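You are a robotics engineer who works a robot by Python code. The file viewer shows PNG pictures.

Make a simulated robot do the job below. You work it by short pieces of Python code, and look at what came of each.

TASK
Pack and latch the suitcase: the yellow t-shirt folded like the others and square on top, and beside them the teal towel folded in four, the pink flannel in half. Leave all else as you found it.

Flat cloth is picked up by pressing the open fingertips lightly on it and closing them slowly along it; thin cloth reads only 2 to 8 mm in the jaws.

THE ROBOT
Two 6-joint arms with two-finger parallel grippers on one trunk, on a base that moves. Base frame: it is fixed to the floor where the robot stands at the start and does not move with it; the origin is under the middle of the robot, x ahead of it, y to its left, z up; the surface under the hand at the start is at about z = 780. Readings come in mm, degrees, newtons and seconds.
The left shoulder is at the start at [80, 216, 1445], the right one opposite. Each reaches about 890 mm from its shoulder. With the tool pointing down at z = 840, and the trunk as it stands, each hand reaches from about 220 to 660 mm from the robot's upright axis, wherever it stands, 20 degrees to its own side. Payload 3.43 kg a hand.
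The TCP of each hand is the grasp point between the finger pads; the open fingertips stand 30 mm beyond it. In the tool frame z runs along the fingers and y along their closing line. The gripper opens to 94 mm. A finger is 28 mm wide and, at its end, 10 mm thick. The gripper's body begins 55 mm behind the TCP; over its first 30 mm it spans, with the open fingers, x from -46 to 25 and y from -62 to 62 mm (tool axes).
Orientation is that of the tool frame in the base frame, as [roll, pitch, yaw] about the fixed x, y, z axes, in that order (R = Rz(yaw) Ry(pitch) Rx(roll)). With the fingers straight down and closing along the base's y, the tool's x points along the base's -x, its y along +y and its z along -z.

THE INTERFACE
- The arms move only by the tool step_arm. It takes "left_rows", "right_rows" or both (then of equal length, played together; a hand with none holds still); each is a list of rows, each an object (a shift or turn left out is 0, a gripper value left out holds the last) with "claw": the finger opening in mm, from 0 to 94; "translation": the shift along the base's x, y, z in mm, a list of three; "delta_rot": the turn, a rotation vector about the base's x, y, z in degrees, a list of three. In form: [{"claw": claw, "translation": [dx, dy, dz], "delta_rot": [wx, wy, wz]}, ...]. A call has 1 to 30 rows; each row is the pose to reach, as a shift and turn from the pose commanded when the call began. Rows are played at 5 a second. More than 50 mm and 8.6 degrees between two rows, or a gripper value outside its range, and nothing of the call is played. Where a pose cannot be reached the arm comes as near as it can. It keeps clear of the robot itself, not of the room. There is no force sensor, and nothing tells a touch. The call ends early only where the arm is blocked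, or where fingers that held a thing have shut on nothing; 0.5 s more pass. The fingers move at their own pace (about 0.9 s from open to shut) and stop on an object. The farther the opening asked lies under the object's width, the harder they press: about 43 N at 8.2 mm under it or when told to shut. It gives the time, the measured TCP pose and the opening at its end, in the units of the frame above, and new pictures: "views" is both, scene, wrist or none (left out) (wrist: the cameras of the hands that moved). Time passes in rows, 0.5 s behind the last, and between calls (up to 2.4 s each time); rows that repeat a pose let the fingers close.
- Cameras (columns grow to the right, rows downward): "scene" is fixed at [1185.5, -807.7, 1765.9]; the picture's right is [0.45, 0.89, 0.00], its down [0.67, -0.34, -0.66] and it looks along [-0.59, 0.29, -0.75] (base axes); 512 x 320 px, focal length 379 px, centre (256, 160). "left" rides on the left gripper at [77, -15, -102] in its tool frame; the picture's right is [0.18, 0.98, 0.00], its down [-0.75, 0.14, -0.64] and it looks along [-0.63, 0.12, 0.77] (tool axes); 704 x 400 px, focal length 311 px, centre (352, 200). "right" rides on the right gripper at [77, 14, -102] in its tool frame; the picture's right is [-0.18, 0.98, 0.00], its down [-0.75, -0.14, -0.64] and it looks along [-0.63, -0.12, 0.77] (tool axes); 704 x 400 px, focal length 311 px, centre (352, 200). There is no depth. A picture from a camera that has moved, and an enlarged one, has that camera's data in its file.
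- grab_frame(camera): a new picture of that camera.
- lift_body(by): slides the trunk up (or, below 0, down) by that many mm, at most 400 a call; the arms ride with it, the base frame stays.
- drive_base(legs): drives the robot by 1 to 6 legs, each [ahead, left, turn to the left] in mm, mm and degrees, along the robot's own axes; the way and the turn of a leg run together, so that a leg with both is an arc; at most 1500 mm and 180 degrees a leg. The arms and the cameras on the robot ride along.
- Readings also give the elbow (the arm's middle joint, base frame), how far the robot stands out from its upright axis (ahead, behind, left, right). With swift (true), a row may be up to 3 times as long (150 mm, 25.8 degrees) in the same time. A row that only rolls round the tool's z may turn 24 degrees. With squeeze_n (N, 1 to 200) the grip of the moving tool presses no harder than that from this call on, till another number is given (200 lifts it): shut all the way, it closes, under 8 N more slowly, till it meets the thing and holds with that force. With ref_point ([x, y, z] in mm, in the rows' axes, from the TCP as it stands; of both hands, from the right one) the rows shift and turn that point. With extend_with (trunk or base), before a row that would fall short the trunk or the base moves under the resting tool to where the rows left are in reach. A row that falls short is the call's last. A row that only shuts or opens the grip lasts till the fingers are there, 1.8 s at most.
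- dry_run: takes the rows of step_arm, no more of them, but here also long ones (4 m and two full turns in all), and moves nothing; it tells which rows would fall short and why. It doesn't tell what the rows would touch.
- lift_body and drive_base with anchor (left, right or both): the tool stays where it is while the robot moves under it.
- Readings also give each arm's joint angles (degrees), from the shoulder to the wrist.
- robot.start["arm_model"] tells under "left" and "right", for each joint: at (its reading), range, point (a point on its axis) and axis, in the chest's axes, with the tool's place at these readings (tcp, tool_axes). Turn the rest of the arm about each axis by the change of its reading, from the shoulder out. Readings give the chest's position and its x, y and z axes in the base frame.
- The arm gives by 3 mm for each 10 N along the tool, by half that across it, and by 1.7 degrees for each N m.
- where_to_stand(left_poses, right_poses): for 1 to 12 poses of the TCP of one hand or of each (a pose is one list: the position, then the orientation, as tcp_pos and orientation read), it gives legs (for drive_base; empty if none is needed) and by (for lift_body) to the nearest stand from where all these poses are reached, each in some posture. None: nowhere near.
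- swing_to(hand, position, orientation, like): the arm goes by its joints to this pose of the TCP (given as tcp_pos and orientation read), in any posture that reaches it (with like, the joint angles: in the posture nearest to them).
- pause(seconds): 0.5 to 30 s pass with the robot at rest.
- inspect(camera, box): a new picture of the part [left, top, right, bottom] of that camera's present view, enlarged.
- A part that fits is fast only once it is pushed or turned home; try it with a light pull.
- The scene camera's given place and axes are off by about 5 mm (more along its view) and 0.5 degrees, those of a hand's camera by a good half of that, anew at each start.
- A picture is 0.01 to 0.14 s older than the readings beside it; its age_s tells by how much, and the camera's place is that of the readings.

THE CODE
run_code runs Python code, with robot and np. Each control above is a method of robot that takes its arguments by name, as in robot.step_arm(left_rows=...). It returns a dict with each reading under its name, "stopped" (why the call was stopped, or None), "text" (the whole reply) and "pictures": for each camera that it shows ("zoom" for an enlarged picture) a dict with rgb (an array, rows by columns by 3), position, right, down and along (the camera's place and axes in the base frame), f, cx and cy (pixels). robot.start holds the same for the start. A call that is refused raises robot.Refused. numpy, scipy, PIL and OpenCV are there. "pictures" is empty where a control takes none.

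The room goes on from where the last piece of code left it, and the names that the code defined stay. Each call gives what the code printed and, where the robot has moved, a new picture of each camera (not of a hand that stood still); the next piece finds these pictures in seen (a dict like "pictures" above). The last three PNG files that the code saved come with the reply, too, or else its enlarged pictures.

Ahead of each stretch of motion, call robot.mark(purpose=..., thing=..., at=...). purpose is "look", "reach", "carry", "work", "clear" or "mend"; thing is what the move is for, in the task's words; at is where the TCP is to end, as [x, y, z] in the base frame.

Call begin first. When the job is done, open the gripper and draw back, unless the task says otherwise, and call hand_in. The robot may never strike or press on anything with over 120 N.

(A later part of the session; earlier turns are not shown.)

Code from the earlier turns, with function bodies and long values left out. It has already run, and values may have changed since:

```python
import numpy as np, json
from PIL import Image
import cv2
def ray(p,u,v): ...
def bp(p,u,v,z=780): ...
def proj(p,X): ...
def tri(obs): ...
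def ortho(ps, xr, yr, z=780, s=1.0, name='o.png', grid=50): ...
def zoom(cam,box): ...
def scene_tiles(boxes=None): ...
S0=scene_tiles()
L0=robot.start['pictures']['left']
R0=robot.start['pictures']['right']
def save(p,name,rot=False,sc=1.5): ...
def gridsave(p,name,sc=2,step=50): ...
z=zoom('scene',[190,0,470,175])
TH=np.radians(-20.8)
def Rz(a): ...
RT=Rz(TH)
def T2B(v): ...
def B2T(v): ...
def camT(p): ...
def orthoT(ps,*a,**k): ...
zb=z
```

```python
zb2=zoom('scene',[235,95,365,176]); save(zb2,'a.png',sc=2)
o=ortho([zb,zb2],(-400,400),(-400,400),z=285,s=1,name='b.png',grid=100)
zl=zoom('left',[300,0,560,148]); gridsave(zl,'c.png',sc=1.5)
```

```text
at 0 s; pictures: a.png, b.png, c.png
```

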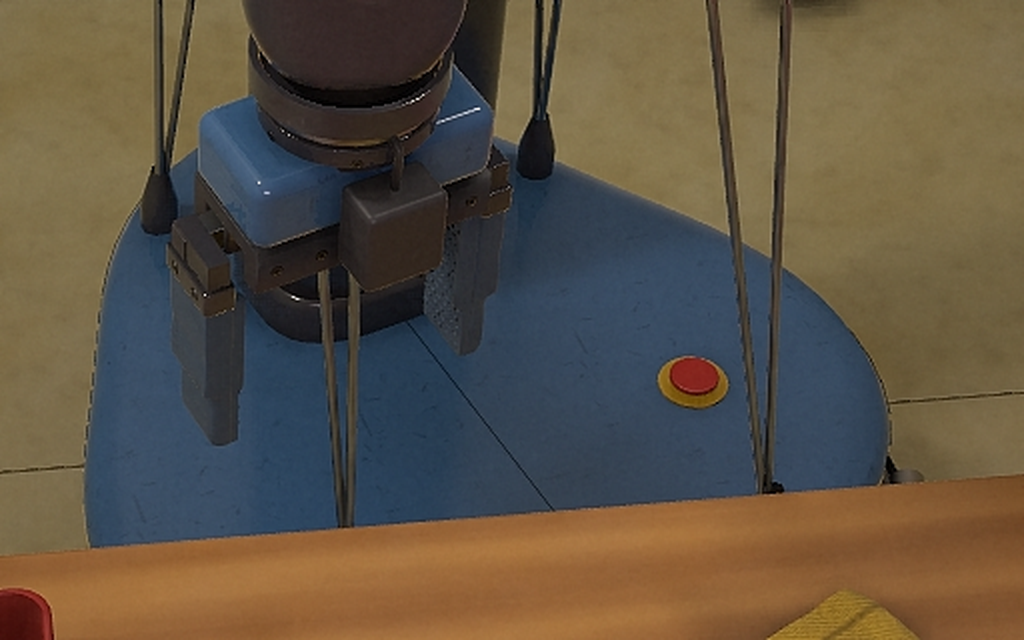

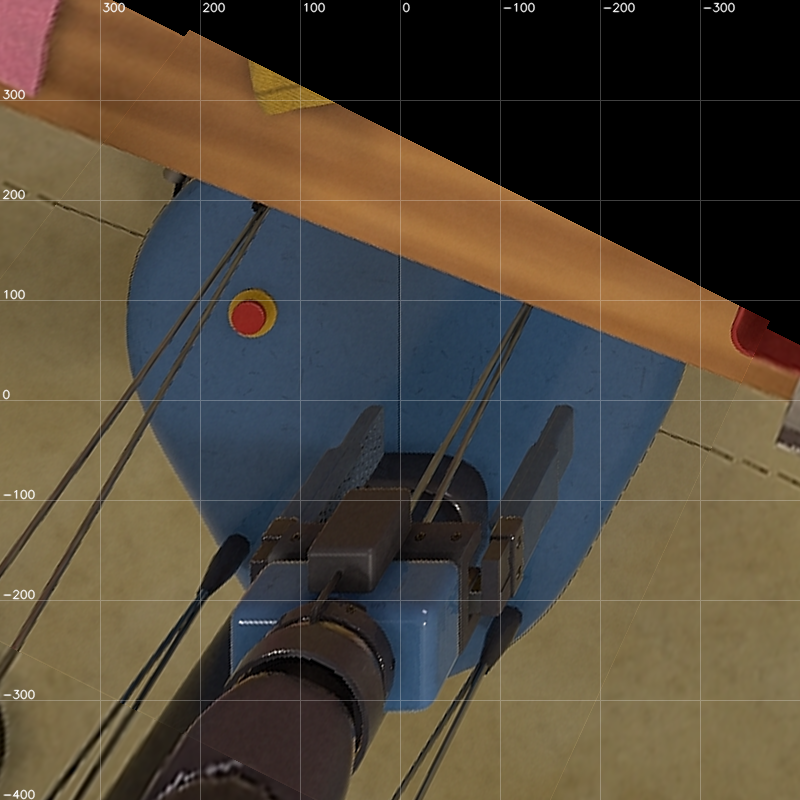

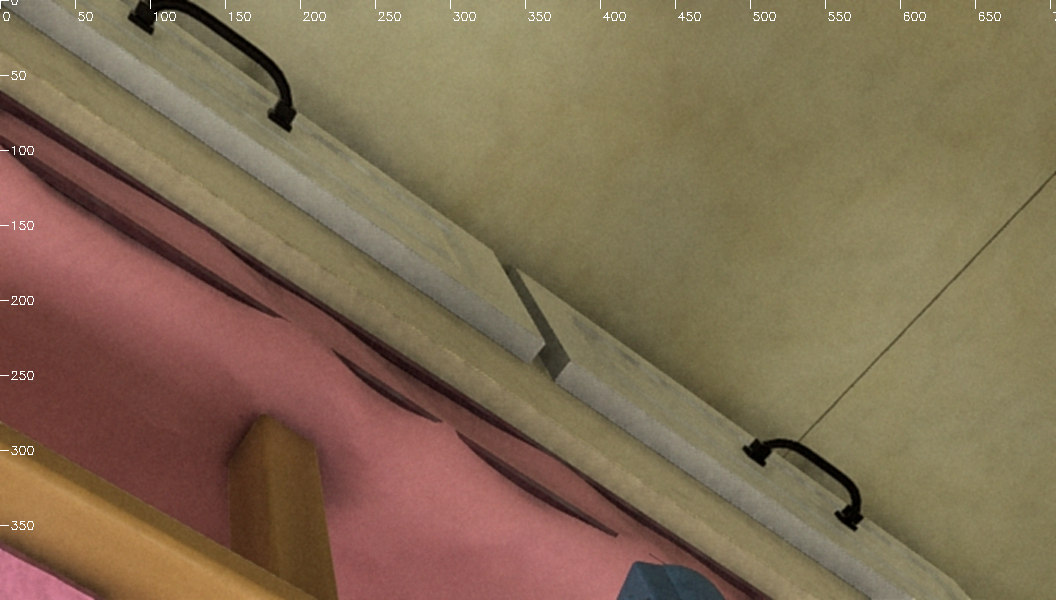

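```python
from scipy.spatial.transform import Rotation as Rot, Slerp
from scipy.optimize import least_squares
from scipy.interpolate import PchipInterpolator
AM=robot.start['arm_model']
def fk(h,q):
    m=AM[h];R=np.eye(3);t=np.zeros(3);pts=[]
    for i in range(7):
        ax=np.array(m['axis'][i]);p=np.array(m['point'][i])
        pts.append(R@p+t)
        if np.linalg.norm(ax)<.5: continue
        Ri=Rot.from_rotvec(ax/np.linalg.norm(ax)*np.radians(q[i]-m['at'][i])).as_matrix()
        t=R@(p-Ri@p)+t;R=R@Ri
    return R@np.array(m['tcp'])+t,R@np.array(m['tool_axes']).T,pts
IDX=[0,1,3,4,5,6]
def ik(h,P,R,stand,q0=None):
    # stand=(a,b,heading in T deg,chest z); P TCP in T
    Rs=Rz(np.radians(stand[2]));Pc=Rs.T@(np.asarray(P)-[stand[0],stand[1],stand[3]]);Rc=Rs.T@R
    rg=np.array(AM[h]['range'])[IDX]
    q=np.array(AM[h]['at'] if q0 is None else q0,float)
    def f(x):
        qq=q.copy();qq[IDX]=x;p,r,_=fk(h,qq)
        return np.r_[p-Pc,200*Rot.from_matrix(r@Rc.T).as_rotvec()]
    s=least_squares(f,np.clip(q[IDX],rg[:,0]+.1,rg[:,1]-.1),bounds=(rg[:,0],rg[:,1]),xtol=1e-5,ftol=1e-5)
    q[IDX]=s.x
    pts=[Rs@p+[stand[0],stand[1],stand[3]] for p in fk(h,q)[2]]
    return q,np.linalg.norm(s.fun),pts
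RD=np.diag([-1.,1,-1])
def ori(yaw=0,fwd=0,side=0):
    # fingers down, turned by yaw; then fingers lean toward +a by fwd and toward +b by side
    return Rot.from_rotvec(np.radians([side,-fwd,0])).as_matrix()@Rz(np.radians(yaw))@RD
TIP=30.
def tcp_of(tip,R): return np.asarray(tip,float)-TIP*R[:,2]
ST={'last':robot.start,'cmd':{},'claw':{'left':94.,'right':94.}}
def meas(h,r=None):
    r=r or ST['last']
    R=RT.T@Rot.from_euler('xyz',r[h+'_orientation'],degrees=True).as_matrix()
    return B2T(r[h+'_tcp_pos'])+TIP*R[:,2],R
def resync(hs=('left','right')):
    for h in hs: ST['cmd'][h]=meas(h)
resync()
def stand_now():
    r=ST['last'];c=B2T(r['chest position']);ax=r['chest axes'][0]
    return (c[0],c[1],np.degrees(np.arctan2(ax[1],ax[0])-TH),c[2])
def report(r=None):
    r=r or ST['last']
    print('t',r['t'],'stopped',r['stopped'],'stand',np.round(stand_now(),1),'out',r['stands out'])
    for h in('left','right'):
        p,R=meas(h,r);c,Rc=ST['cmd'][h]
        print(' ',h,'tip',np.round(p,1),'err',np.round(p-c,1),'rot',np.round(np.degrees(Rot.from_matrix(R@Rc.T).as_rotvec()),1),'gap',r[h+'_finger_gap'],'q',r[h+'_joint angles'])
def path(h,keys,start=None):
    # keys: (rows, tip, R, claw); smooth through the keys
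    p0,R0=start[:2] if start else ST['cmd'][h];c0=start[2] if start else ST['claw'][h]
    ts=[0];Ps=[p0];Rs=[R0];Cs=[c0]
    for n,p,R,c in keys:
        ts.append(ts[-1]+n);Ps.append(Ps[-1] if p is None else np.asarray(p,float));Rs.append(Rs[-1] if R is None else R);Cs.append(Cs[-1] if c is None else c)
    t=np.arange(1,ts[-1]+1)
    P=PchipInterpolator(ts,np.array(Ps))(t);RR=Slerp(ts,Rot.from_matrix(np.array(Rs)))(t).as_matrix();C=np.interp(t,ts,Cs)
    return [(P[i],RR[i],C[i]) for i in range(len(t))]
def rows_of(h,seq):
    p0,R0=ST['cmd'][h];t0=tcp_of(p0,R0)
    return [dict(claw=float(np.clip(c,0,94)),translation=[float(x) for x in T2B(tcp_of(p,R)-t0)],delta_rot=[float(x) for x in T2B(np.degrees(Rot.from_matrix(R@R0.T).as_rotvec()))]) for p,R,c in seq]
def segd(p1,q1,p2,q2):
    s=np.linspace(0,1,12)[:,None];A=p1+(q1-p1)*s;B=p2+(q2-p2)*s
    return np.min(np.linalg.norm(A[:,None]-B[None],axis=-1))
def check(L=None,R=None,stand=None,every=3,q0=None,start=None):
    stand=stand or stand_now();out={}
    for h,seq in(('left',L),('right',R)):
        if not seq: continue
        q=(q0 or {}).get(h,ST['last'][h+'_joint angles']);pp,Rp=(start or {}).get(h,ST['cmd'][h])[:2];mx=[0,0];out[h]=[];bad=[]
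        for i,(p,Rr,c) in enumerate(seq):
            mx=[max(mx[0],np.linalg.norm(tcp_of(p,Rr)-tcp_of(pp,Rp))),max(mx[1],np.degrees(Rot.from_matrix(Rr@Rp.T).magnitude()))];pp,Rp=p,Rr
            q,e,pts=ik(h,tcp_of(p,Rr),Rr,stand,q);out[h].append((q,pts,p))
            if e>1: bad.append((i,round(e,1)))
            if every and(i%every==0 or i==len(seq)-1): print('  ',h[0],i,np.round(p),np.round(q[IDX]),'elbow',np.round(pts[3]))
        Q=np.array([o[0][IDX] for o in out[h]])
        print(h,'rows',len(seq),'max step',np.round(mx,1),'unreached',bad,'qmin',np.round(Q.min(0)),'qmax',np.round(Q.max(0)),'max dq',np.round(np.abs(np.diff(Q,axis=0)).max()) if len(Q)>1 else 0)
    if L and R:
        d=[min(segd(*a,*b) for a in((l[1][3],l[1][5]),(l[1][5],l[2])) for b in((r[1][3],r[1][5]),(r[1][5],r[2]))) for l,r in zip(out['left'],out['right'])]
        print('arm axis clearance',round(min(d)))
    return out
def dry(L=None,R=None):
    kw={}
    if L: kw['left_rows']=rows_of('left',L[:30])
    if R: kw['right_rows']=rows_of('right',R[:30])
    print(robot.dry_run(**kw)['text'][:900])
def go(L=None,R=None,quiet=False,**kw):
    n=max(len(L or []),len(R or []))
    if L: L=L+[L[-1]]*(n-len(L))
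    if R: R=R+[R[-1]]*(n-len(R))
    for i in range(0,n,30):
        k=dict(kw)
        if L: k['left_rows']=rows_of('left',L[i:i+30])
        if R: k['right_rows']=rows_of('right',R[i:i+30])
        r=robot.step_arm(**k);ST['last']=r
        for h,s in(('left',L),('right',R)):
            if s: e=s[i:i+30][-1];ST['cmd'][h]=(e[0],e[1]);ST['claw'][h]=e[2]
        if r['stopped']:
            print('STOPPED',r['text']);report();resync();return r
    if not quiet: report()
    return r
def mark(purpose,thing,tip,R=None):
    robot.mark(purpose=purpose,thing=thing,at=[round(float(x),1) for x in T2B(tcp_of(tip,RD if R is None else R))])
def leg_to(a,b,hd=0):
    x,y,h=ST['last']['robot x, y, heading'];tgt=T2B([a,b,0]);th=np.radians(hd)+TH-np.radians(h)
    d=(Rz(np.radians(h)).T@(tgt-[x,y,0]))[:2]
    if abs(th)>1e-4:
        V=np.array([[np.sin(th),-(1-np.cos(th))],[1-np.cos(th),np.sin(th)]])/th;d=np.linalg.solve(V,d)
    return [float(d[0]),float(d[1]),float(np.degrees(th))]
print(leg_to(170,300))
for ch in (1340,1300,1260):
  for tip,R in [((815,425,782),ori(-90)),((705,425,870),ori(-90,20)),((612,425,795),ori(-90,40)),((570,425,880),ori(-90,40))]:
    q,e,pts=ik('left',tcp_of(tip,R),R,(170,300,0,ch));print(ch,tip,np.round(q),round(e,1),np.round(pts[3]))
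```

```text
[225.62459105842032, 264.865327032299, -20.8]
1340 (815, 425, 782) [ -9.  40.   0.  45.   0. -84. -81.] 0.0 [ 507.  474. 1085.]
1340 (705, 425, 870) [-14.   7.   0. 108.  -5. -96. -78.] 0.0 [331. 496. 986.]
1340 (612, 425, 795) [-23. -20.   0. 115. -17. -58. -62.] 0.0 [167. 551. 987.]
1340 (570, 425, 880) [-28. -25.   0. 133. -19. -73. -62.] 0.0 [143. 573. 997.]
1300 (815, 425, 782) [ -9.  38.   0.  54.  -0. -93. -81.] 0.0 [ 500.  476. 1039.]
1300 (705, 425, 870) [ -14.   10.    0.  113.   -5. -103.  -78.] 0.0 [346. 492. 950.]
1300 (612, 425, 795) [-23. -20.   0. 122. -16. -65. -65.] 0.0 [168. 551. 947.]
1300 (570, 425, 880) [-28. -23.   0. 140. -18. -80. -65.] 0.0 [154. 567. 953.]
1260 (815, 425, 782) [  -9.   38.    0.   62.   -0. -100.  -81.] 0.0 [500. 476. 998.]
1260 (705, 425, 870) [ -14.   13.    0.  117.   -5. -110.  -79.] 0.0 [365. 488. 916.]
1260 (612, 425, 795) [-23. -19.   0. 128. -15. -72. -67.] 0.0 [174. 548. 905.]
1260 (570, 425, 880) [-28. -20.   0. 145. -18. -89. -67.] 0.0 [172. 558. 907.]
at 0 s; pictures: none, as the robot has not moved
```

```python
mark('reach','pink flannel',(700,360,978))
r=robot.drive_base(legs=[leg_to(170,300)]);ST['last']=r;resync();report();print(r['robot x, y, heading'],B2T(r['robot x, y, heading'][:2]+[0]))
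```

```text
t 3.2 stopped None stand [ 1.7430e+02  2.9980e+02 -3.0000e-01  1.4452e+03] out [580.0, 410.0, 330.0, 450.0]
  left tip [701.9 361.4 977.9] err [0. 0. 0.] rot [0. 0. 0.] gap 94.0 q [-18.6, 21.3, 0.0, 92.1, 0.0, -113.4, 18.6]
  right tip [674.1 -96.3 927.2] err [0. 0. 0.] rot [0. 0. 0.] gap 94.0 q [22.8, 17.2, 0.0, 88.9, 0.1, -106.0, -22.8]
[266.7, 214.9, -21.1] [173.00552167 295.60106473   0.        ]
at 3 s; pictures: scene, right, left
```

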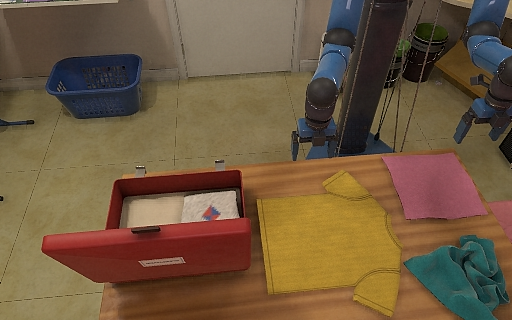

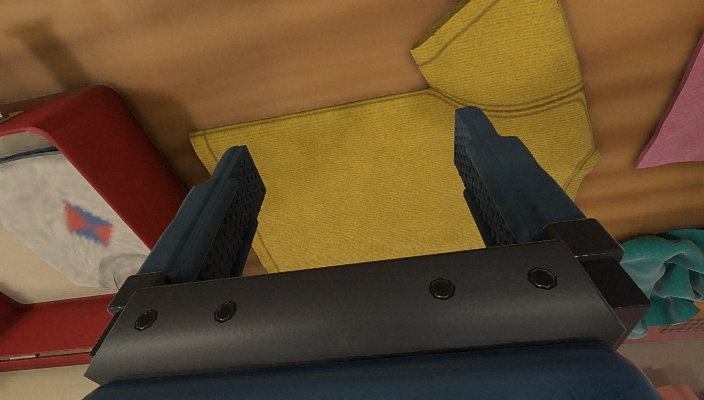

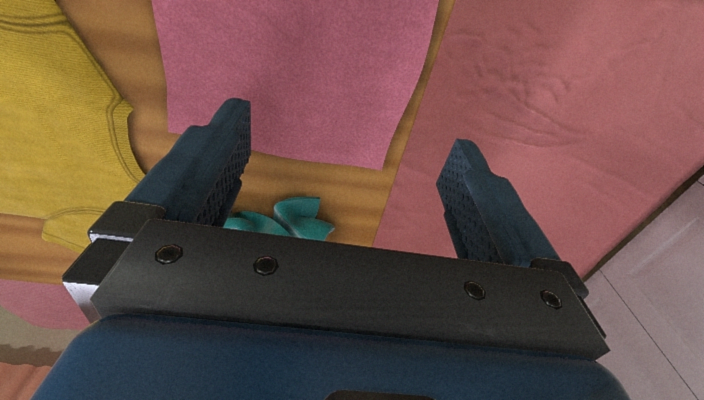

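```python
np.set_printoptions(suppress=True,linewidth=160)
def grab(c): return robot.grab_frame(camera=c)['pictures'][c]
VIEWS=[]
def keep(tag,cams=('left','right')):
    d={}
    for c in cams:
        p=grab(c);p['cam']=c;p['tag']=tag;p['tool']=meas(c);VIEWS.append(p);d[c]=p
    return d
for c,p in(('left',L0),('right',R0)):
    p['cam']=c;p['tag']='v0';p['tool']=meas(c,robot.start);VIEWS.append(p)
V1=keep('v1')
L=path('left',[(12,(815,418,965),ori(-90),56)])
R=path('right',[(12,(808,208,965),ori(90),56)])
check(L,R,every=0);dry(L,R)
mark('reach','pink flannel',(815,418,782))
go(L,R)
r=robot.lift_body(by=-105);ST['last']=r;resync();report()
V2=keep('v2')
```

```text
left rows 12 max step [10.6  7.5] unreached [] qmin [ -18.   22.   63.   -0. -113.  -80.] qmax [ -10.   37.   90.    0. -100.   10.] max dq 8.0
right rows 12 max step [27.9  7.5] unreached [] qmin [ -13.   18.   63.   -0. -107.  -77.] qmax [  19.   37.   89.    0. -100.  -27.] max dq 5.0
arm axis clearance 210
every row is in reach
t 6.3 stopped None stand [ 173.1  298.3   -0.3 1445.2] out [690.0, 410.0, 330.0, 370.0]
  left tip [814.6 416.9 965.4] err [-0.4 -1.1  0.4] rot [-0.2  0.1 -0. ] gap 56.2 q [-9.4, 37.4, 0.0, 62.8, 0.2, -100.4, -80.2]
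  right tip [807.1 207.2 965.7] err [-0.9 -0.8  0.7] rot [ 0.3  0.1 -0.2] gap 55.4 q [-12.9, 37.6, 0.0, 62.7, 0.3, -100.4, -77.2]
t 8.1 stopped None stand [ 173.2  299.1   -0.3 1340. ] out [690.0, 410.0, 330.0, 370.0]
  left tip [814.  417.6 861. ] err [0. 0. 0.] rot [0. 0. 0.] gap 56.2 q [-9.4, 37.3, 0.0, 63.2, 0.2, -100.7, -80.1]
  right tip [807.3 207.7 861.3] err [0. 0. 0.] rot [0. 0. 0.] gap 55.4 q [-12.9, 37.5, 0.0, 62.9, 0.3, -100.5, -77.2]
at 8 s; pictures: scene, right, left
```

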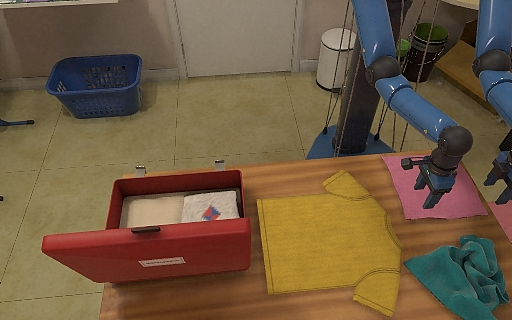

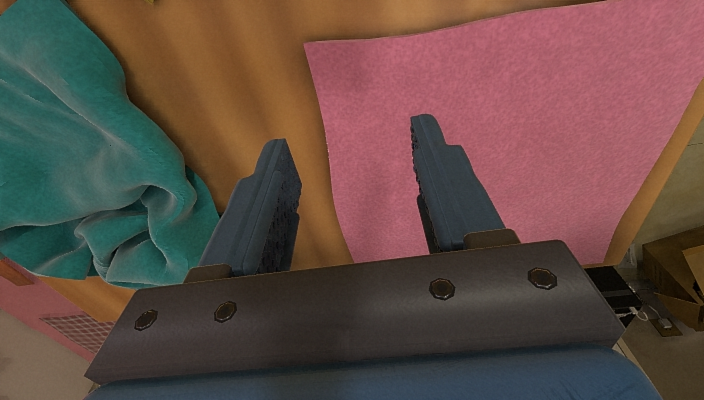

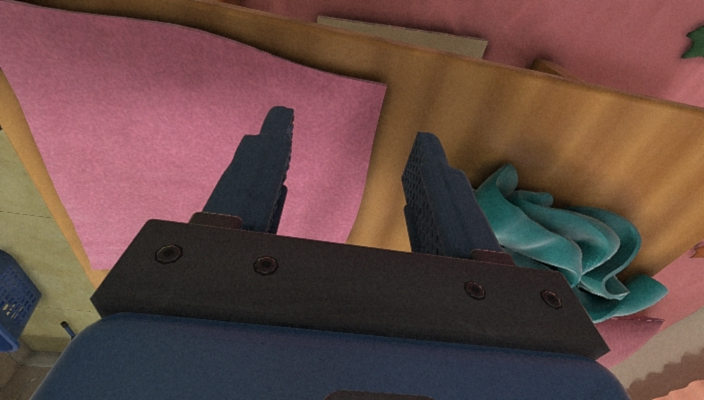

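```python
def patch(p,X,half,s=2):
    n=int(2*half*s);xs=X[0]+half-(np.arange(n)+.5)/s;ys=X[1]+half-(np.arange(n)+.5)/s
    P=np.stack(list(np.meshgrid(xs,ys,indexing='ij'))+[np.full((n,n),X[2])],-1)
    uv=proj(camT(p),P).astype(np.float32)-.5
    return cv2.remap(np.ascontiguousarray(p['rgb']),uv[...,0],uv[...,1],cv2.INTER_CUBIC)
LM=dict(f_fr=(826,181),f_fl=(832,438),f_nl=(578,443),f_nr=(571,186),hem_n=(707,-262),hem_f=(1013,-263),sl_nt=(617,37),sl_nb=(665,-44),pit_n=(707,-30),sl_ft=(1100,37),sl_fb=(1048,-45),col_n=(808,141),col_f=(912,141),sh_n=(728,101),tw=(960,123))
def inimg(p,X,m=4):
    u,v=proj(camT(p),X);h,w=p['rgb'].shape[:2]
    return m<u<w-m and m<v<h-m and (np.array(X)-B2T(p['position']))@B2T(p['along'])>0
def best_scene(S,X):
    c=[p for p in S if inimg(p,X,12)] or [S[0]]
    return max(c,key=lambda p:(p['f'],-np.linalg.norm(proj(camT(p),X)-[256,160])))
rowsim=[]
for nm,(a,b) in LM.items():
    X=(a,b,783);row=[patch(best_scene(S0,X),X,20)]
    for p in VIEWS:
        row.append(patch(p,X,20) if inimg(p,X) else np.zeros((80,80,3),np.uint8))
    for im in row: cv2.drawMarker(im,(40,40),(255,255,255),cv2.MARKER_CROSS,8,1)
    cv2.putText(row[0],nm,(2,10),cv2.FONT_HERSHEY_SIMPLEX,.4,(255,255,255),1)
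    rowsim.append(np.vstack([np.pad(i,((1,1),(1,1),(0,0))) for i in row]))
Image.fromarray(np.hstack(rowsim)).save('a.png');print([(p['cam'],p['tag']) for p in VIEWS])
```

```text
[('left', 'v0'), ('right', 'v0'), ('left', 'v1'), ('right', 'v1'), ('left', 'v2'), ('right', 'v2')]
at 8 s; pictures: a.png
```

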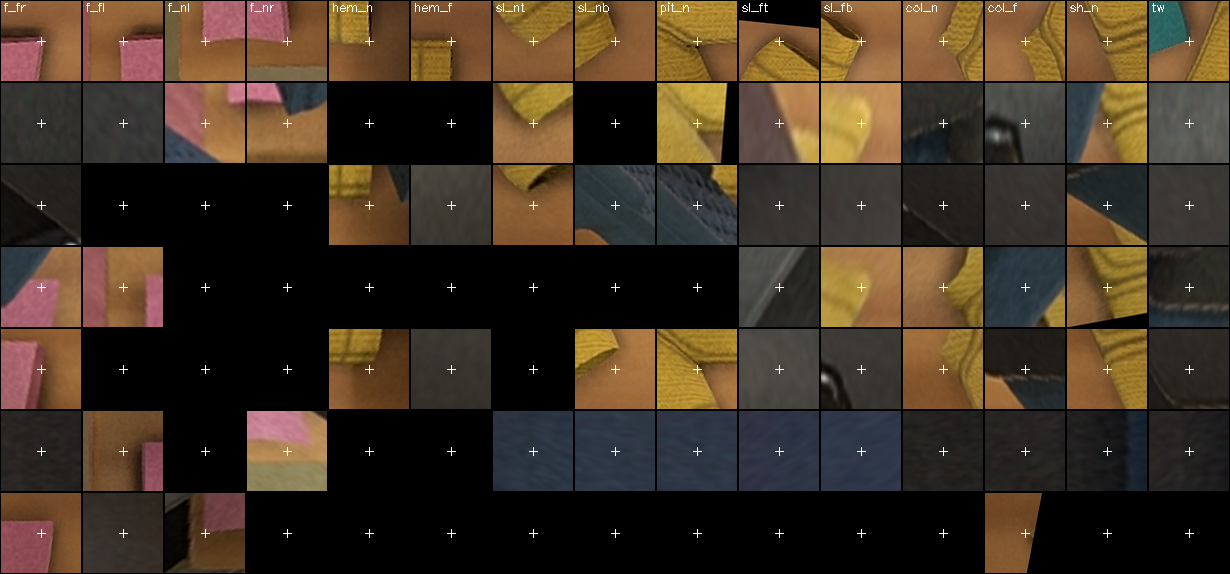

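```python
OBS=[]  # (name, picture, u, v)
def addobs(nm,vi,da,db,X=None):
    X=np.array(X if X is not None else list(LM[nm])+[783.])+[da,db,0]
    p=best_scene(S0,X) if vi=='s' else VIEWS[vi]
    if vi=='s': p['cam']='scene'
    u,v=proj(camT(p),X);OBS.append((nm,p,u,v))
for nm,l in dict(f_fr=[('s',2.5,-.5),(2,3.5,-8.5),(3,13.5,1.5),(5,6,-6)],f_fl=[('s',2,1),(2,6,-11.5),(4,4,-9.5)],f_nl=[('s',1,1),(0,10,-11.5),(5,1,.5)],f_nr=[('s',0,-.5),(4,3.5,-12)],hem_n=[('s',-1,-.5),(1,4,-1),(3,4,-5)],sl_nt=[('s',0,-1),(0,0,-1),(1,7.5,2)],pit_n=[('s',-1,0),(3,3,2)],col_n=[('s',0,1),(2,1,0),(3,7,0)]).items():
    for vi,da,db in l: addobs(nm,vi,da,db)
CAL={c:np.zeros(6) for c in('scene','left','right')}
def corr(p,cal=None):
    x=(cal or CAL)[p['cam']];A=np.stack([p['right'],p['down'],p['along']],1)
    U,_,Vt=np.linalg.svd(A);A=U@Vt
    q=dict(p);q['position']=np.array(p['position'])+A@x[:3];A2=A@Rot.from_rotvec(np.radians(x[3:])).as_matrix()
    q['right'],q['down'],q['along']=A2.T;return q
def ba(zprior={},verbose=True):
    names=sorted({o[0] for o in OBS});X0=[]
    for n in names: X0.append(tri([(camT(p),u,v) for m,p,u,v in OBS if m==n])[0])
    def f(x):
        cal=dict(scene=x[:6],left=x[6:12],right=x[12:18]);X=x[18:].reshape(-1,3);res=[x[:6]/[5,5,9,.5,.5,.5],x[6:12]/[3,3,4,.3,.3,.3],x[12:18]/[3,3,4,.3,.3,.3]]
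        for n,p,u,v in OBS:
            q=camT(corr(p,cal));P=X[names.index(n)];d=np.linalg.norm(P-q['position'])
            res.append((proj(q,P)-[u,v])*d/p['f']/1.0)
        for n,(z,s) in zprior.items(): res.append([(X[names.index(n)][2]-z)/s])
        return np.concatenate(res)
    s=least_squares(f,np.r_[np.zeros(18),np.ravel(X0)],loss='soft_l1',f_scale=2)
    C=np.linalg.inv(s.jac.T@s.jac);sd=np.sqrt(np.diag(C))
    CAL.update(scene=s.x[:6],left=s.x[6:12],right=s.x[12:18])
    if verbose:
        for c in CAL: print(c,np.round(CAL[c],2))
        for i,n in enumerate(names): print(n,np.round(s.x[18+3*i:21+3*i],1),np.round(sd[18+3*i:21+3*i],1))
        print('rms',np.sqrt(np.mean(s.fun[18:]**2)))
ba()
```

```text
scene [ 4.1   1.15 10.03 -0.02 -0.14  0.2 ]
left [ 1.51  3.29 -4.39  0.16  0.08 -0.46]
right [-1.14 -2.07  3.16  0.11  0.09 -0.06]
col_n [811.6 138.  782.9] [1.  0.9 3.1]
f_fl [837.6 428.8 785.6] [1.  1.3 3.5]
f_fr [831.3 173.5 787.5] [0.9 0.8 3.1]
f_nl [586.2 433.7 785.5] [1.2 1.8 3.5]
f_nr [580.4 177.5 791.2] [1.4 1.  3.2]
hem_n [ 707.9 -262.6  785.3] [1.5 1.4 3.3]
pit_n [707.7 -30.5 783.1] [1.1 1.1 3.3]
sl_nt [621.5  33.7 783.7] [0.9 0.9 3.1]
rms 0.707791461585311
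at 8 s; pictures: none, as the robot has not moved
```

```python
for p in S0: p['cam']='scene'
def tiles(ar,br,z=785,size=110):
    # enlarged scene pictures that cover the given patch of table
    p=grab('scene');p['cam']='scene'
    uv=proj(camT(corr(p)),np.array([[a,b,z] for a in ar for b in br]))
    u0,v0=np.maximum(uv.min(0)-2,0);u1,v1=np.minimum(uv.max(0)+2,[512,320])
    w,h=size,size*320/512;ps=[p]
    for u in np.linspace(u0,max(u0,u1-w),max(1,int(np.ceil((u1-u0)/(w-4))))):
        for v in np.linspace(v0,max(v0,v1-h),max(1,int(np.ceil((v1-v0)/(h-4))))):
            u_=min(u,512-w);v_=min(v,320-h);q=zoom('scene',[u_,v_,u_+w,v_+h]);q['cam']='scene';ps.append(q)
    return ps
def top(ps,ar,br,z=785,s=2,name='a.png',grid=50):
    if isinstance(ps,dict): ps=[ps]
    return orthoT([corr(p) for p in ps],ar,br,z=z,s=s,name=name,grid=grid)
def look(ar,br,z=785,s=2,name='a.png',size=110,grid=50):
    ps=tiles(ar,br,z,size);top(ps,ar,br,z,s,name,grid);return ps
top(S0,(540,900),(120,480),z=786,s=2,name='a.png')
top(V2['right'],(540,1250),(120,480),z=786,s=1.5,name='b.png')
top(V2['left'],(540,1250),(120,480),z=786,s=1.5,name='c.png')
```

```text
at 8 s; pictures: a.png, b.png, c.png
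```

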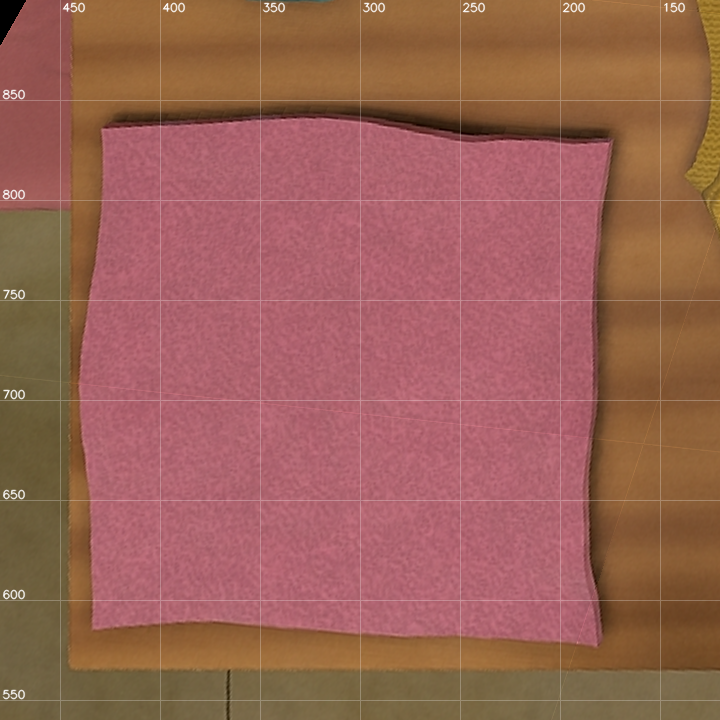

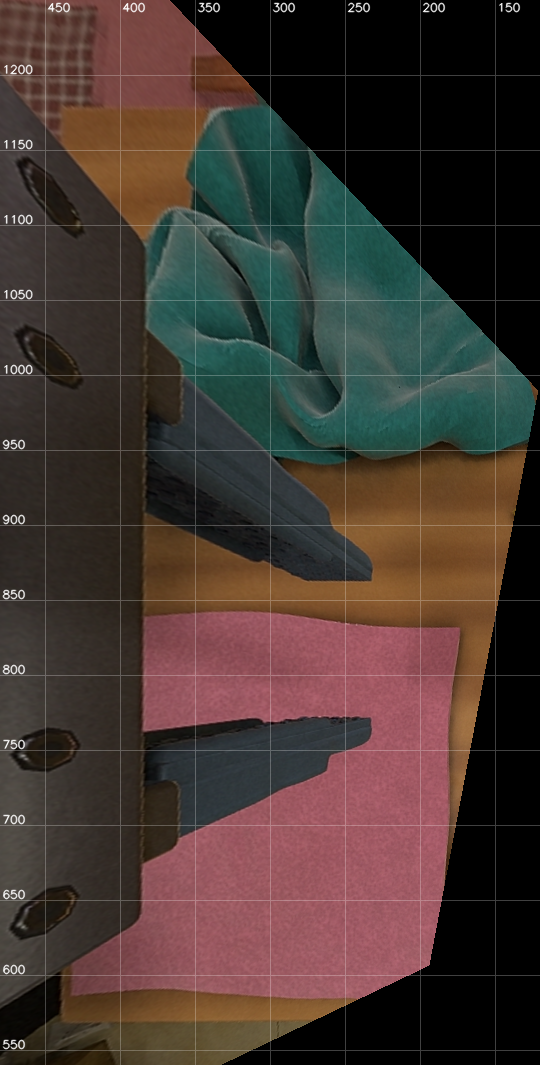

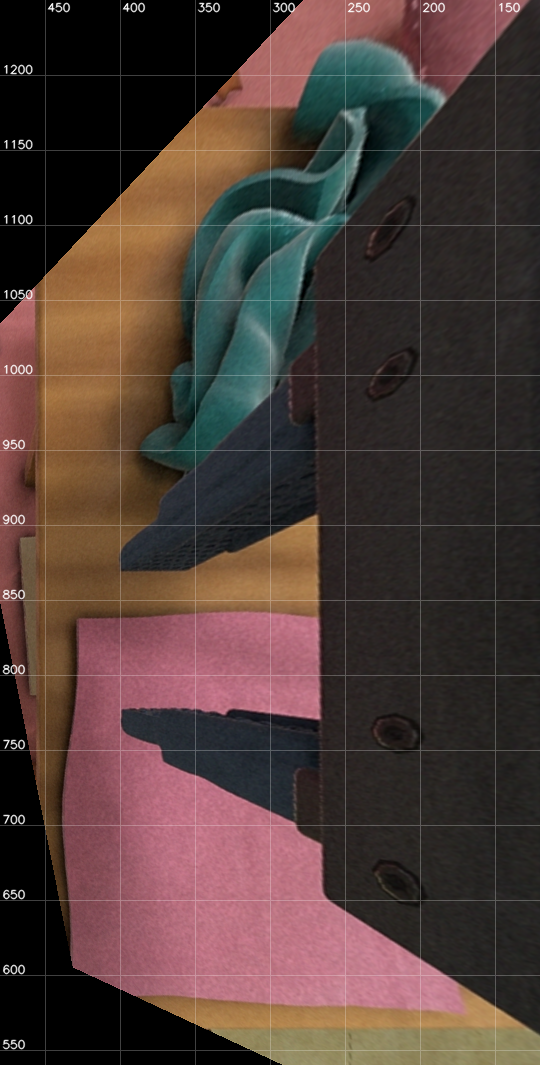

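```python
eL,eR=838.,830.
RL=ori(-90,-3);RR_=ori(90,-3)
L=path('left',[(3,(eL-17,407,805),RL,46),(3,(eL-17,407,782),RL,46)])
R=path('right',[(3,(eR-17,198,805),RR_,46),(3,(eR-17,198,782),RR_,46)])
check(L,R,every=0)
go(L,R)
```

```text
left rows 6 max step [23.7  1. ] unreached [] qmin [-10.  39.  34.   0. -96. -80.] qmax [-10.  45.  56.   1. -82. -80.] max dq 7.0
right rows 6 max step [23.7  1. ] unreached [] qmin [-12.  39.  37.   0. -96. -79.] qmax [-12.  44.  57.   1. -84. -78.] max dq 6.0
arm axis clearance 209
t 9.9 stopped None stand [ 173.   299.1   -0.3 1340.1] out [710.0, 410.0, 330.0, 370.0]
  left tip [821.5 406.7 782.8] err [ 0.5 -0.3  0.8] rot [0.1 0.  0.1] gap 46.1 q [-10.2, 45.4, 0.0, 34.0, 0.4, -82.4, -79.4]
  right tip [813.3 197.8 782.3] err [ 0.3 -0.2  0.3] rot [ 0.  -0.   0.2] gap 45.7 q [-11.7, 43.8, 0.0, 37.0, 0.6, -83.7, -79.0]
at 10 s; pictures: scene, right, left
```

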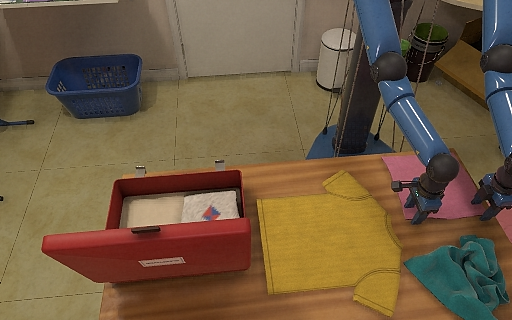

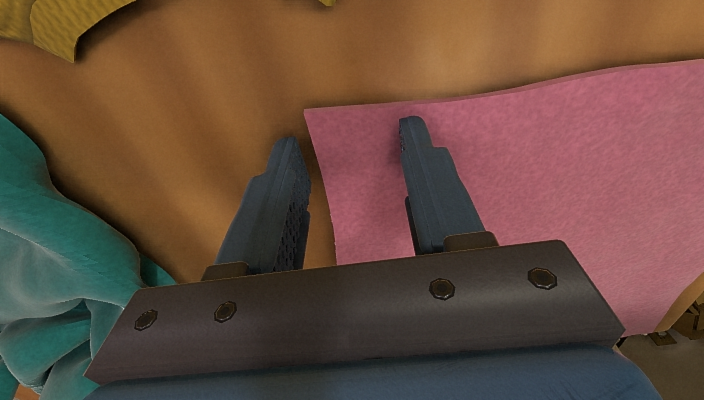

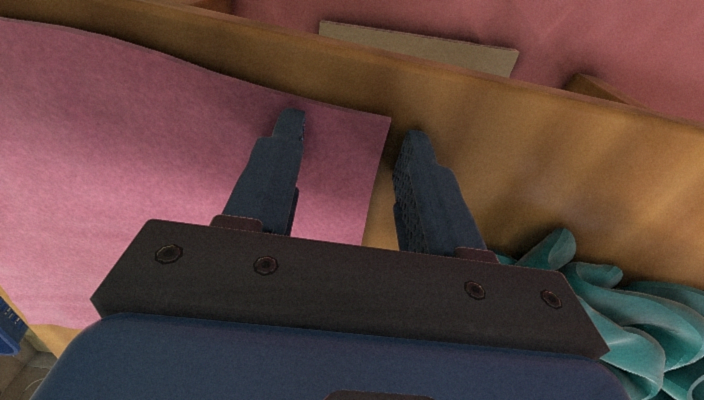

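```python
V3=keep('v3')
save(zoom('right',[265,85,445,187]),'a.png');save(zoom('left',[265,85,445,187]),'b.png')
save(zoom('scene',[395,185,480,238]),'c.png',sc=2)
```

```text
at 10 s; pictures: a.png, b.png, c.png
```

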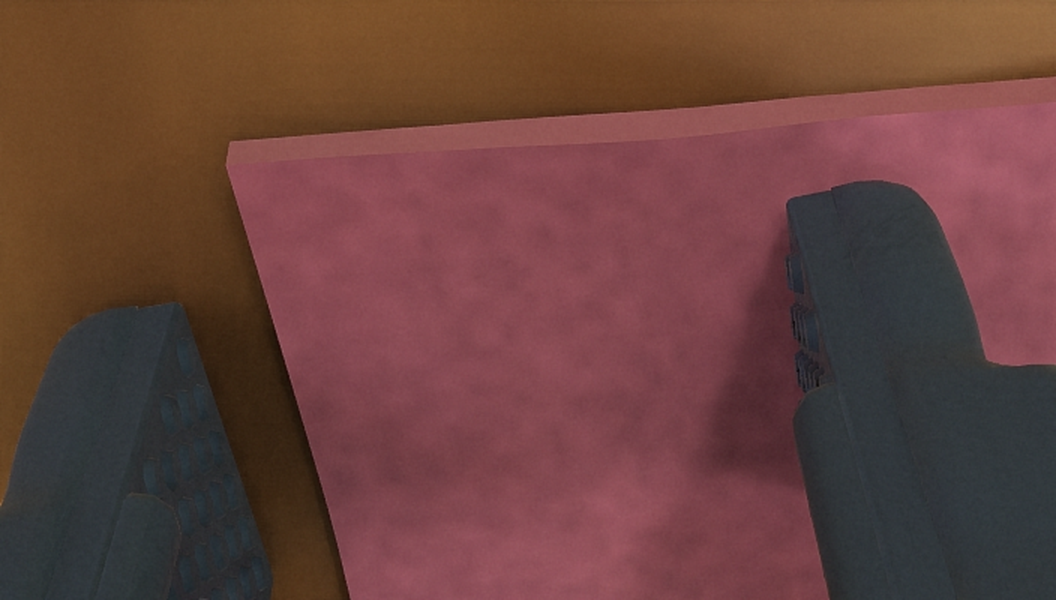

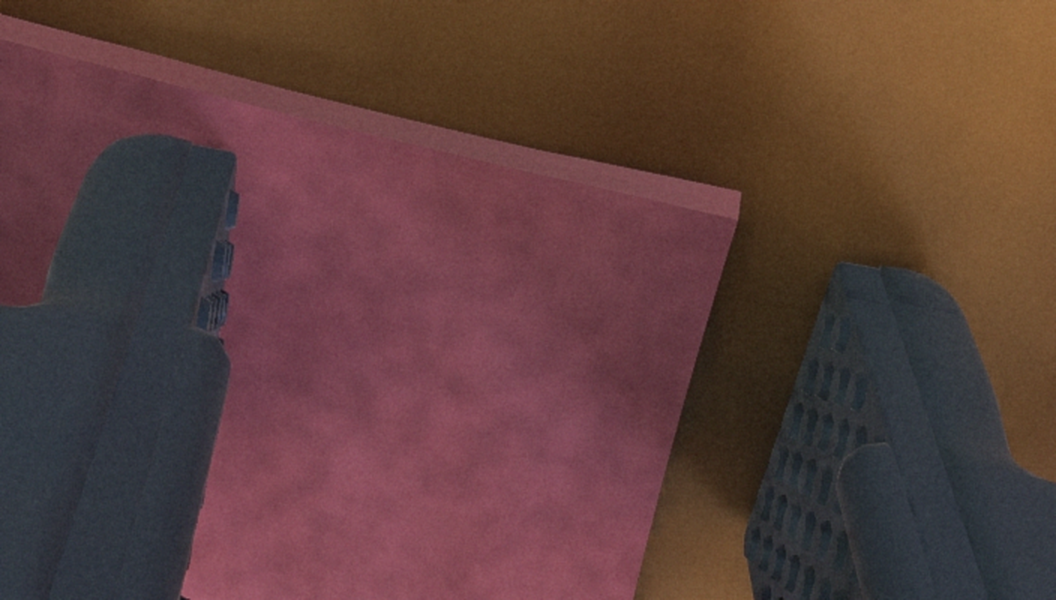

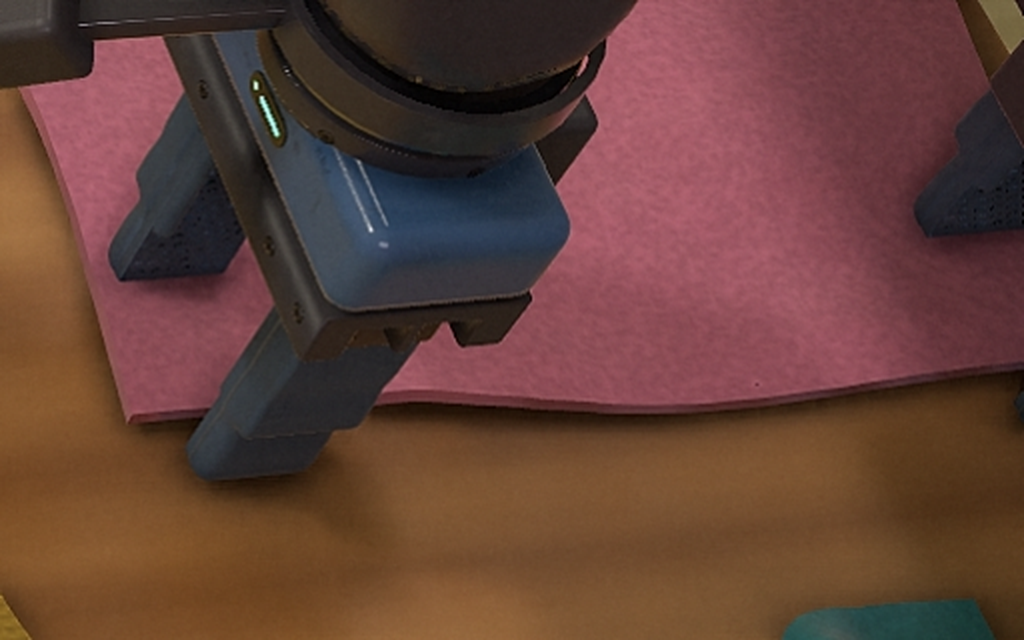

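```python
mark('work','pink flannel',(eL-38,407,780))
L=path('left',[(1,(eL-17,407,780),RL,46)]);R=path('right',[(1,(eR-17,198,780),RR_,46)])
go(L,R)
```

```text
t 10.2 stopped None stand [ 172.2  299.1   -0.3 1340.1] out [710.0, 410.0, 330.0, 370.0]
  left tip [821.5 406.7 782.1] err [ 0.5 -0.3  2.1] rot [0.1 0.  0.1] gap 46.1 q [-10.2, 45.8, 0.0, 33.1, 0.4, -81.9, -79.4]
  right tip [813.2 197.8 782.1] err [ 0.2 -0.2  2.1] rot [ 0.  -0.   0.2] gap 45.4 q [-11.7, 44.1, 0.0, 36.3, 0.6, -83.5, -79.0]
at 10 s; pictures: scene
```

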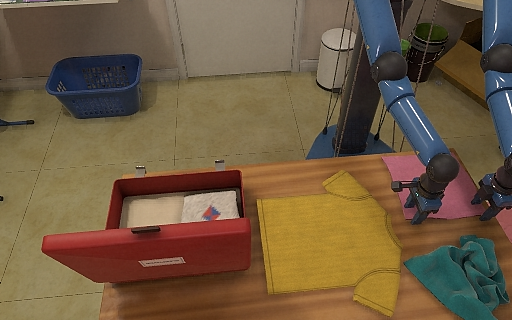

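```python
def closing(h,inward,n=7,end=6,z=None,R=None,keep_inner=1.0):
    # close from the present opening; the hand follows so that the inner finger stays
    p,R0=ST['cmd'][h];c0=ST['claw'][h];out=[];inward=np.asarray(inward,float)
    sl=Slerp([0,1],Rot.from_matrix([R0,R0 if R is None else R]))
    for i in range(1,n+1):
        c=c0+(end-c0)*i/n;q=p+inward*(c0-c)/2*keep_inner
        if z is not None: q[2]=p[2]+(z-p[2])*i/n
        out.append((q,sl(i/n).as_matrix(),c))
    out.append((out[-1][0],out[-1][1],0.))
    return out
L=closing('left',(-1,0,0),z=780);R=closing('right',(-1,0,0),z=780)
go(L,R,squeeze_n=25)
save(zoom('right',[265,60,485,187]),'a.png');save(zoom('left',[235,60,455,187]),'b.png')
save(zoom('scene',[380,150,512,233]),'c.png',sc=2)
```

```text
t 12.5 stopped None stand [ 172.   299.2   -0.3 1340. ] out [690.0, 410.0, 330.0, 370.0]
  left tip [801.3 406.7 782.9] err [ 0.3 -0.3  2.9] rot [ 0.1 -0.1 -0.2] gap 4.7 q [-10.6, 39.0, 0.0, 46.0, 0.5, -87.9, -79.4]
  right tip [794.3 198.1 783.1] err [1.3 0.1 3.1] rot [-0.2 -0.   0.3] gap 5.8 q [-12.1, 38.3, 0.0, 47.2, 0.4, -88.6, -78.5]
at 13 s; pictures: scene, right, left, a.png, b.png, c.png
```

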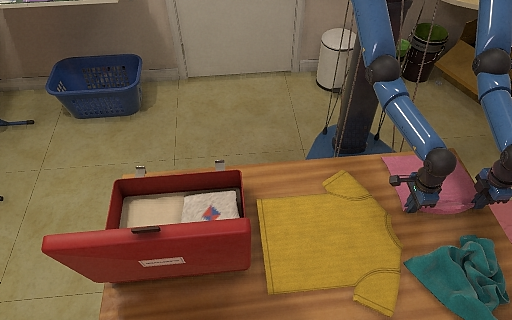

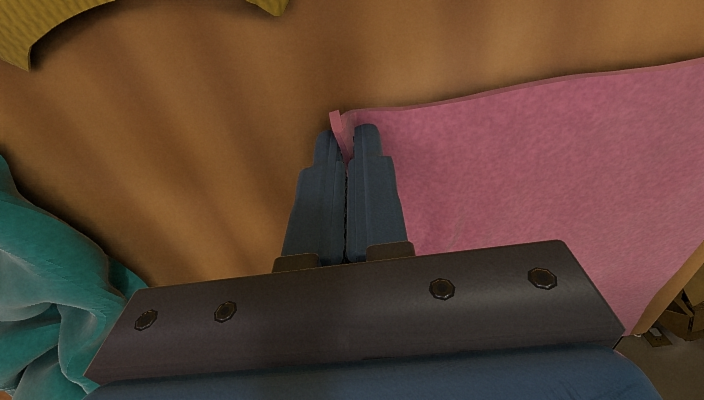

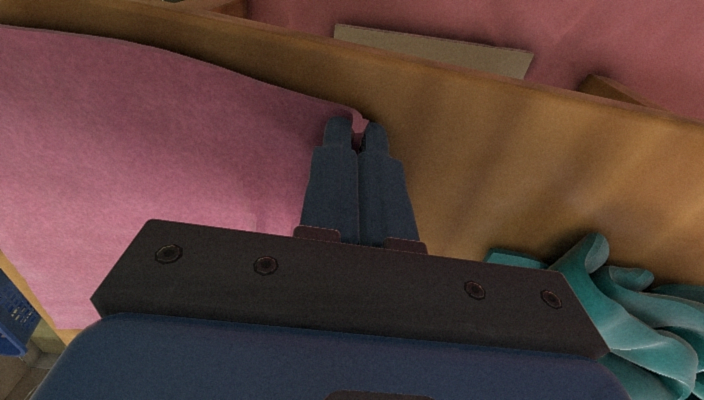

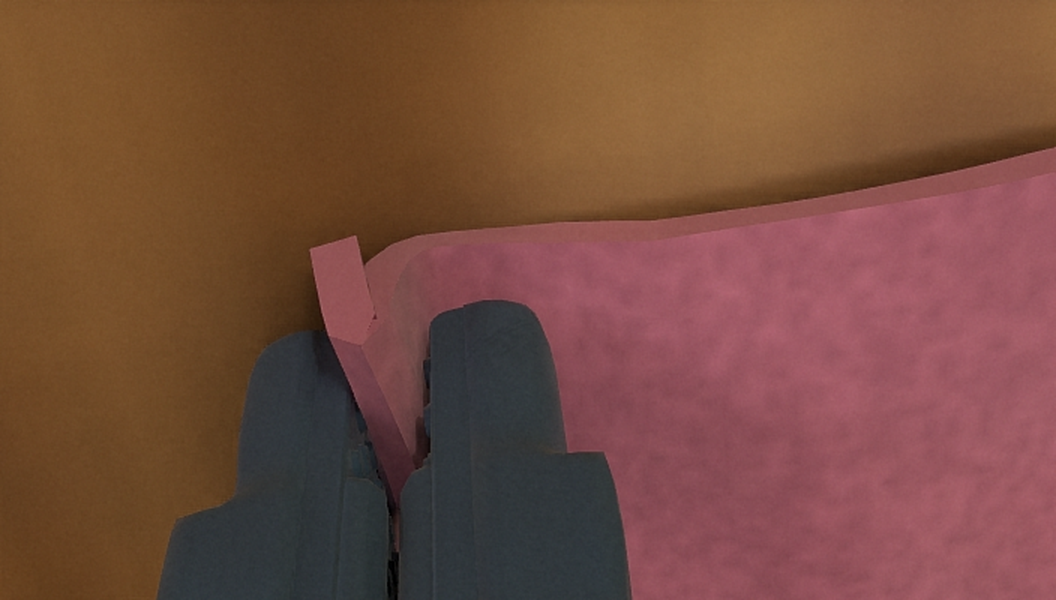

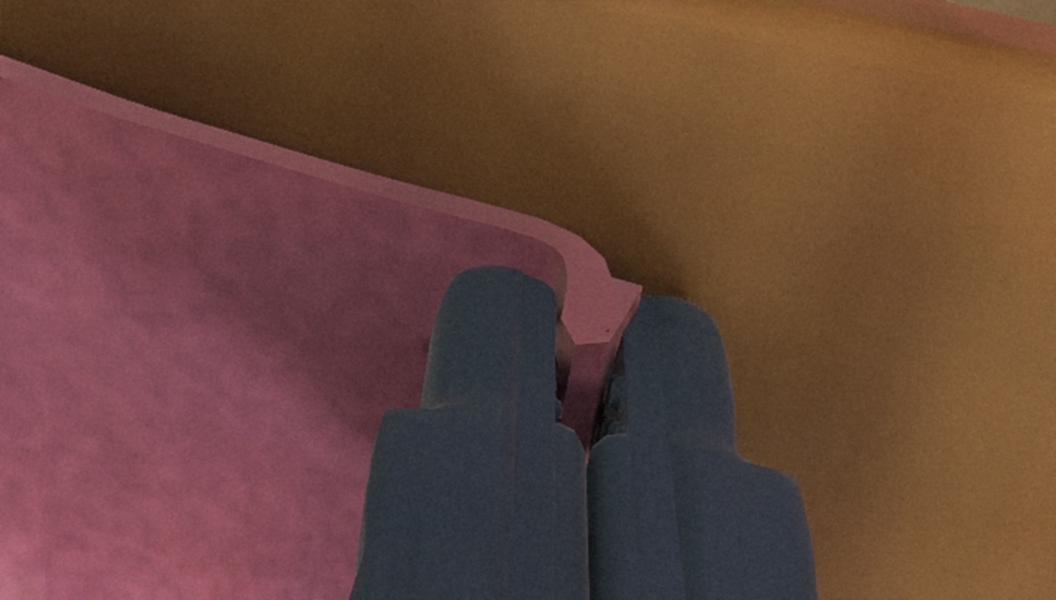

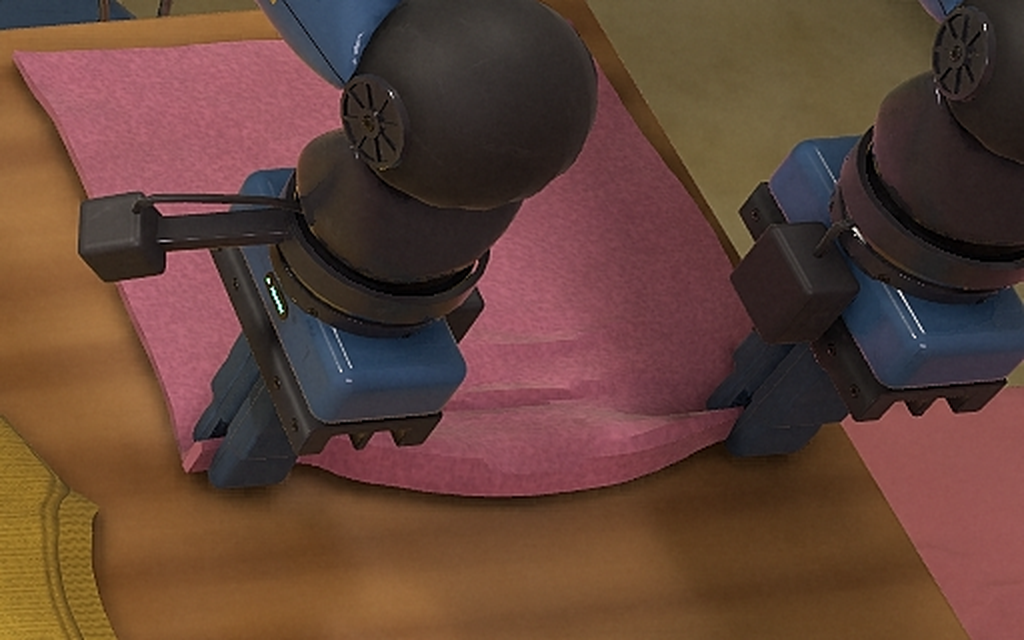

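```python
def arc(h,p1,H,R1,n=14,e=1.0):
    p0,R0=ST['cmd'][h];p1=np.asarray(p1,float);c=ST['claw'][h];sl=Slerp([0,1],Rot.from_matrix([R0,R1]));out=[]
    for i in range(1,n+1):
        s=i/n;s=.5*s+.5*(3*s*s-2*s**3);th=np.pi*s;w=(1-np.cos(th))/2
        p=p0+(p1-p0)*w;p[2]+=H*np.sin(th)**e
        out.append((p,sl(i/n).as_matrix(),c))
    return out
L=arc('left',(618,410,801),70,ori(-90,45));R=arc('right',(609,202,801),70,ori(90,45))
check(L,R,every=0);dry(L,R)
mark('work','pink flannel',(618,410,801),ori(-90,45))
go(L,R)
save(zoom('right',[265,60,485,187]),'a.png');save(zoom('left',[235,60,455,187]),'b.png')
save(zoom('scene',[365,135,497,218]),'c.png',sc=2)
```

```text
left rows 14 max step [27.4  3.4] unreached [] qmin [-27. -21.  54. -24. -95. -79.] qmax [-11.  35. 119.  -0. -54. -55.] max dq 9.0
right rows 14 max step [27.5  3.4] unreached [] qmin [-32. -21.  56. -27. -95. -78.] qmax [-12.  34. 119.  -0. -56. -51.] max dq 9.0
arm axis clearance 208
every row is in reach
t 16.2 stopped None stand [ 173.3  299.    -0.3 1339.9] out [450.0, 410.0, 330.0, 370.0]
  left tip [618.2 409.6 800.5] err [ 0.2 -0.4 -0.5] rot [ 0.2 -0.3 -0. ] gap 4.3 q [-27.8, -21.1, 0.0, 113.7, -24.8, -53.7, -54.1]
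  right tip [609.1 202.4 800.2] err [ 0.1  0.4 -0.8] rot [-0.3 -0.1 -0.1] gap 4.3 q [-32.7, -20.7, 0.0, 113.4, -27.6, -55.8, -49.7]
at 16 s; pictures: scene, right, left, a.png, b.png, c.png
```

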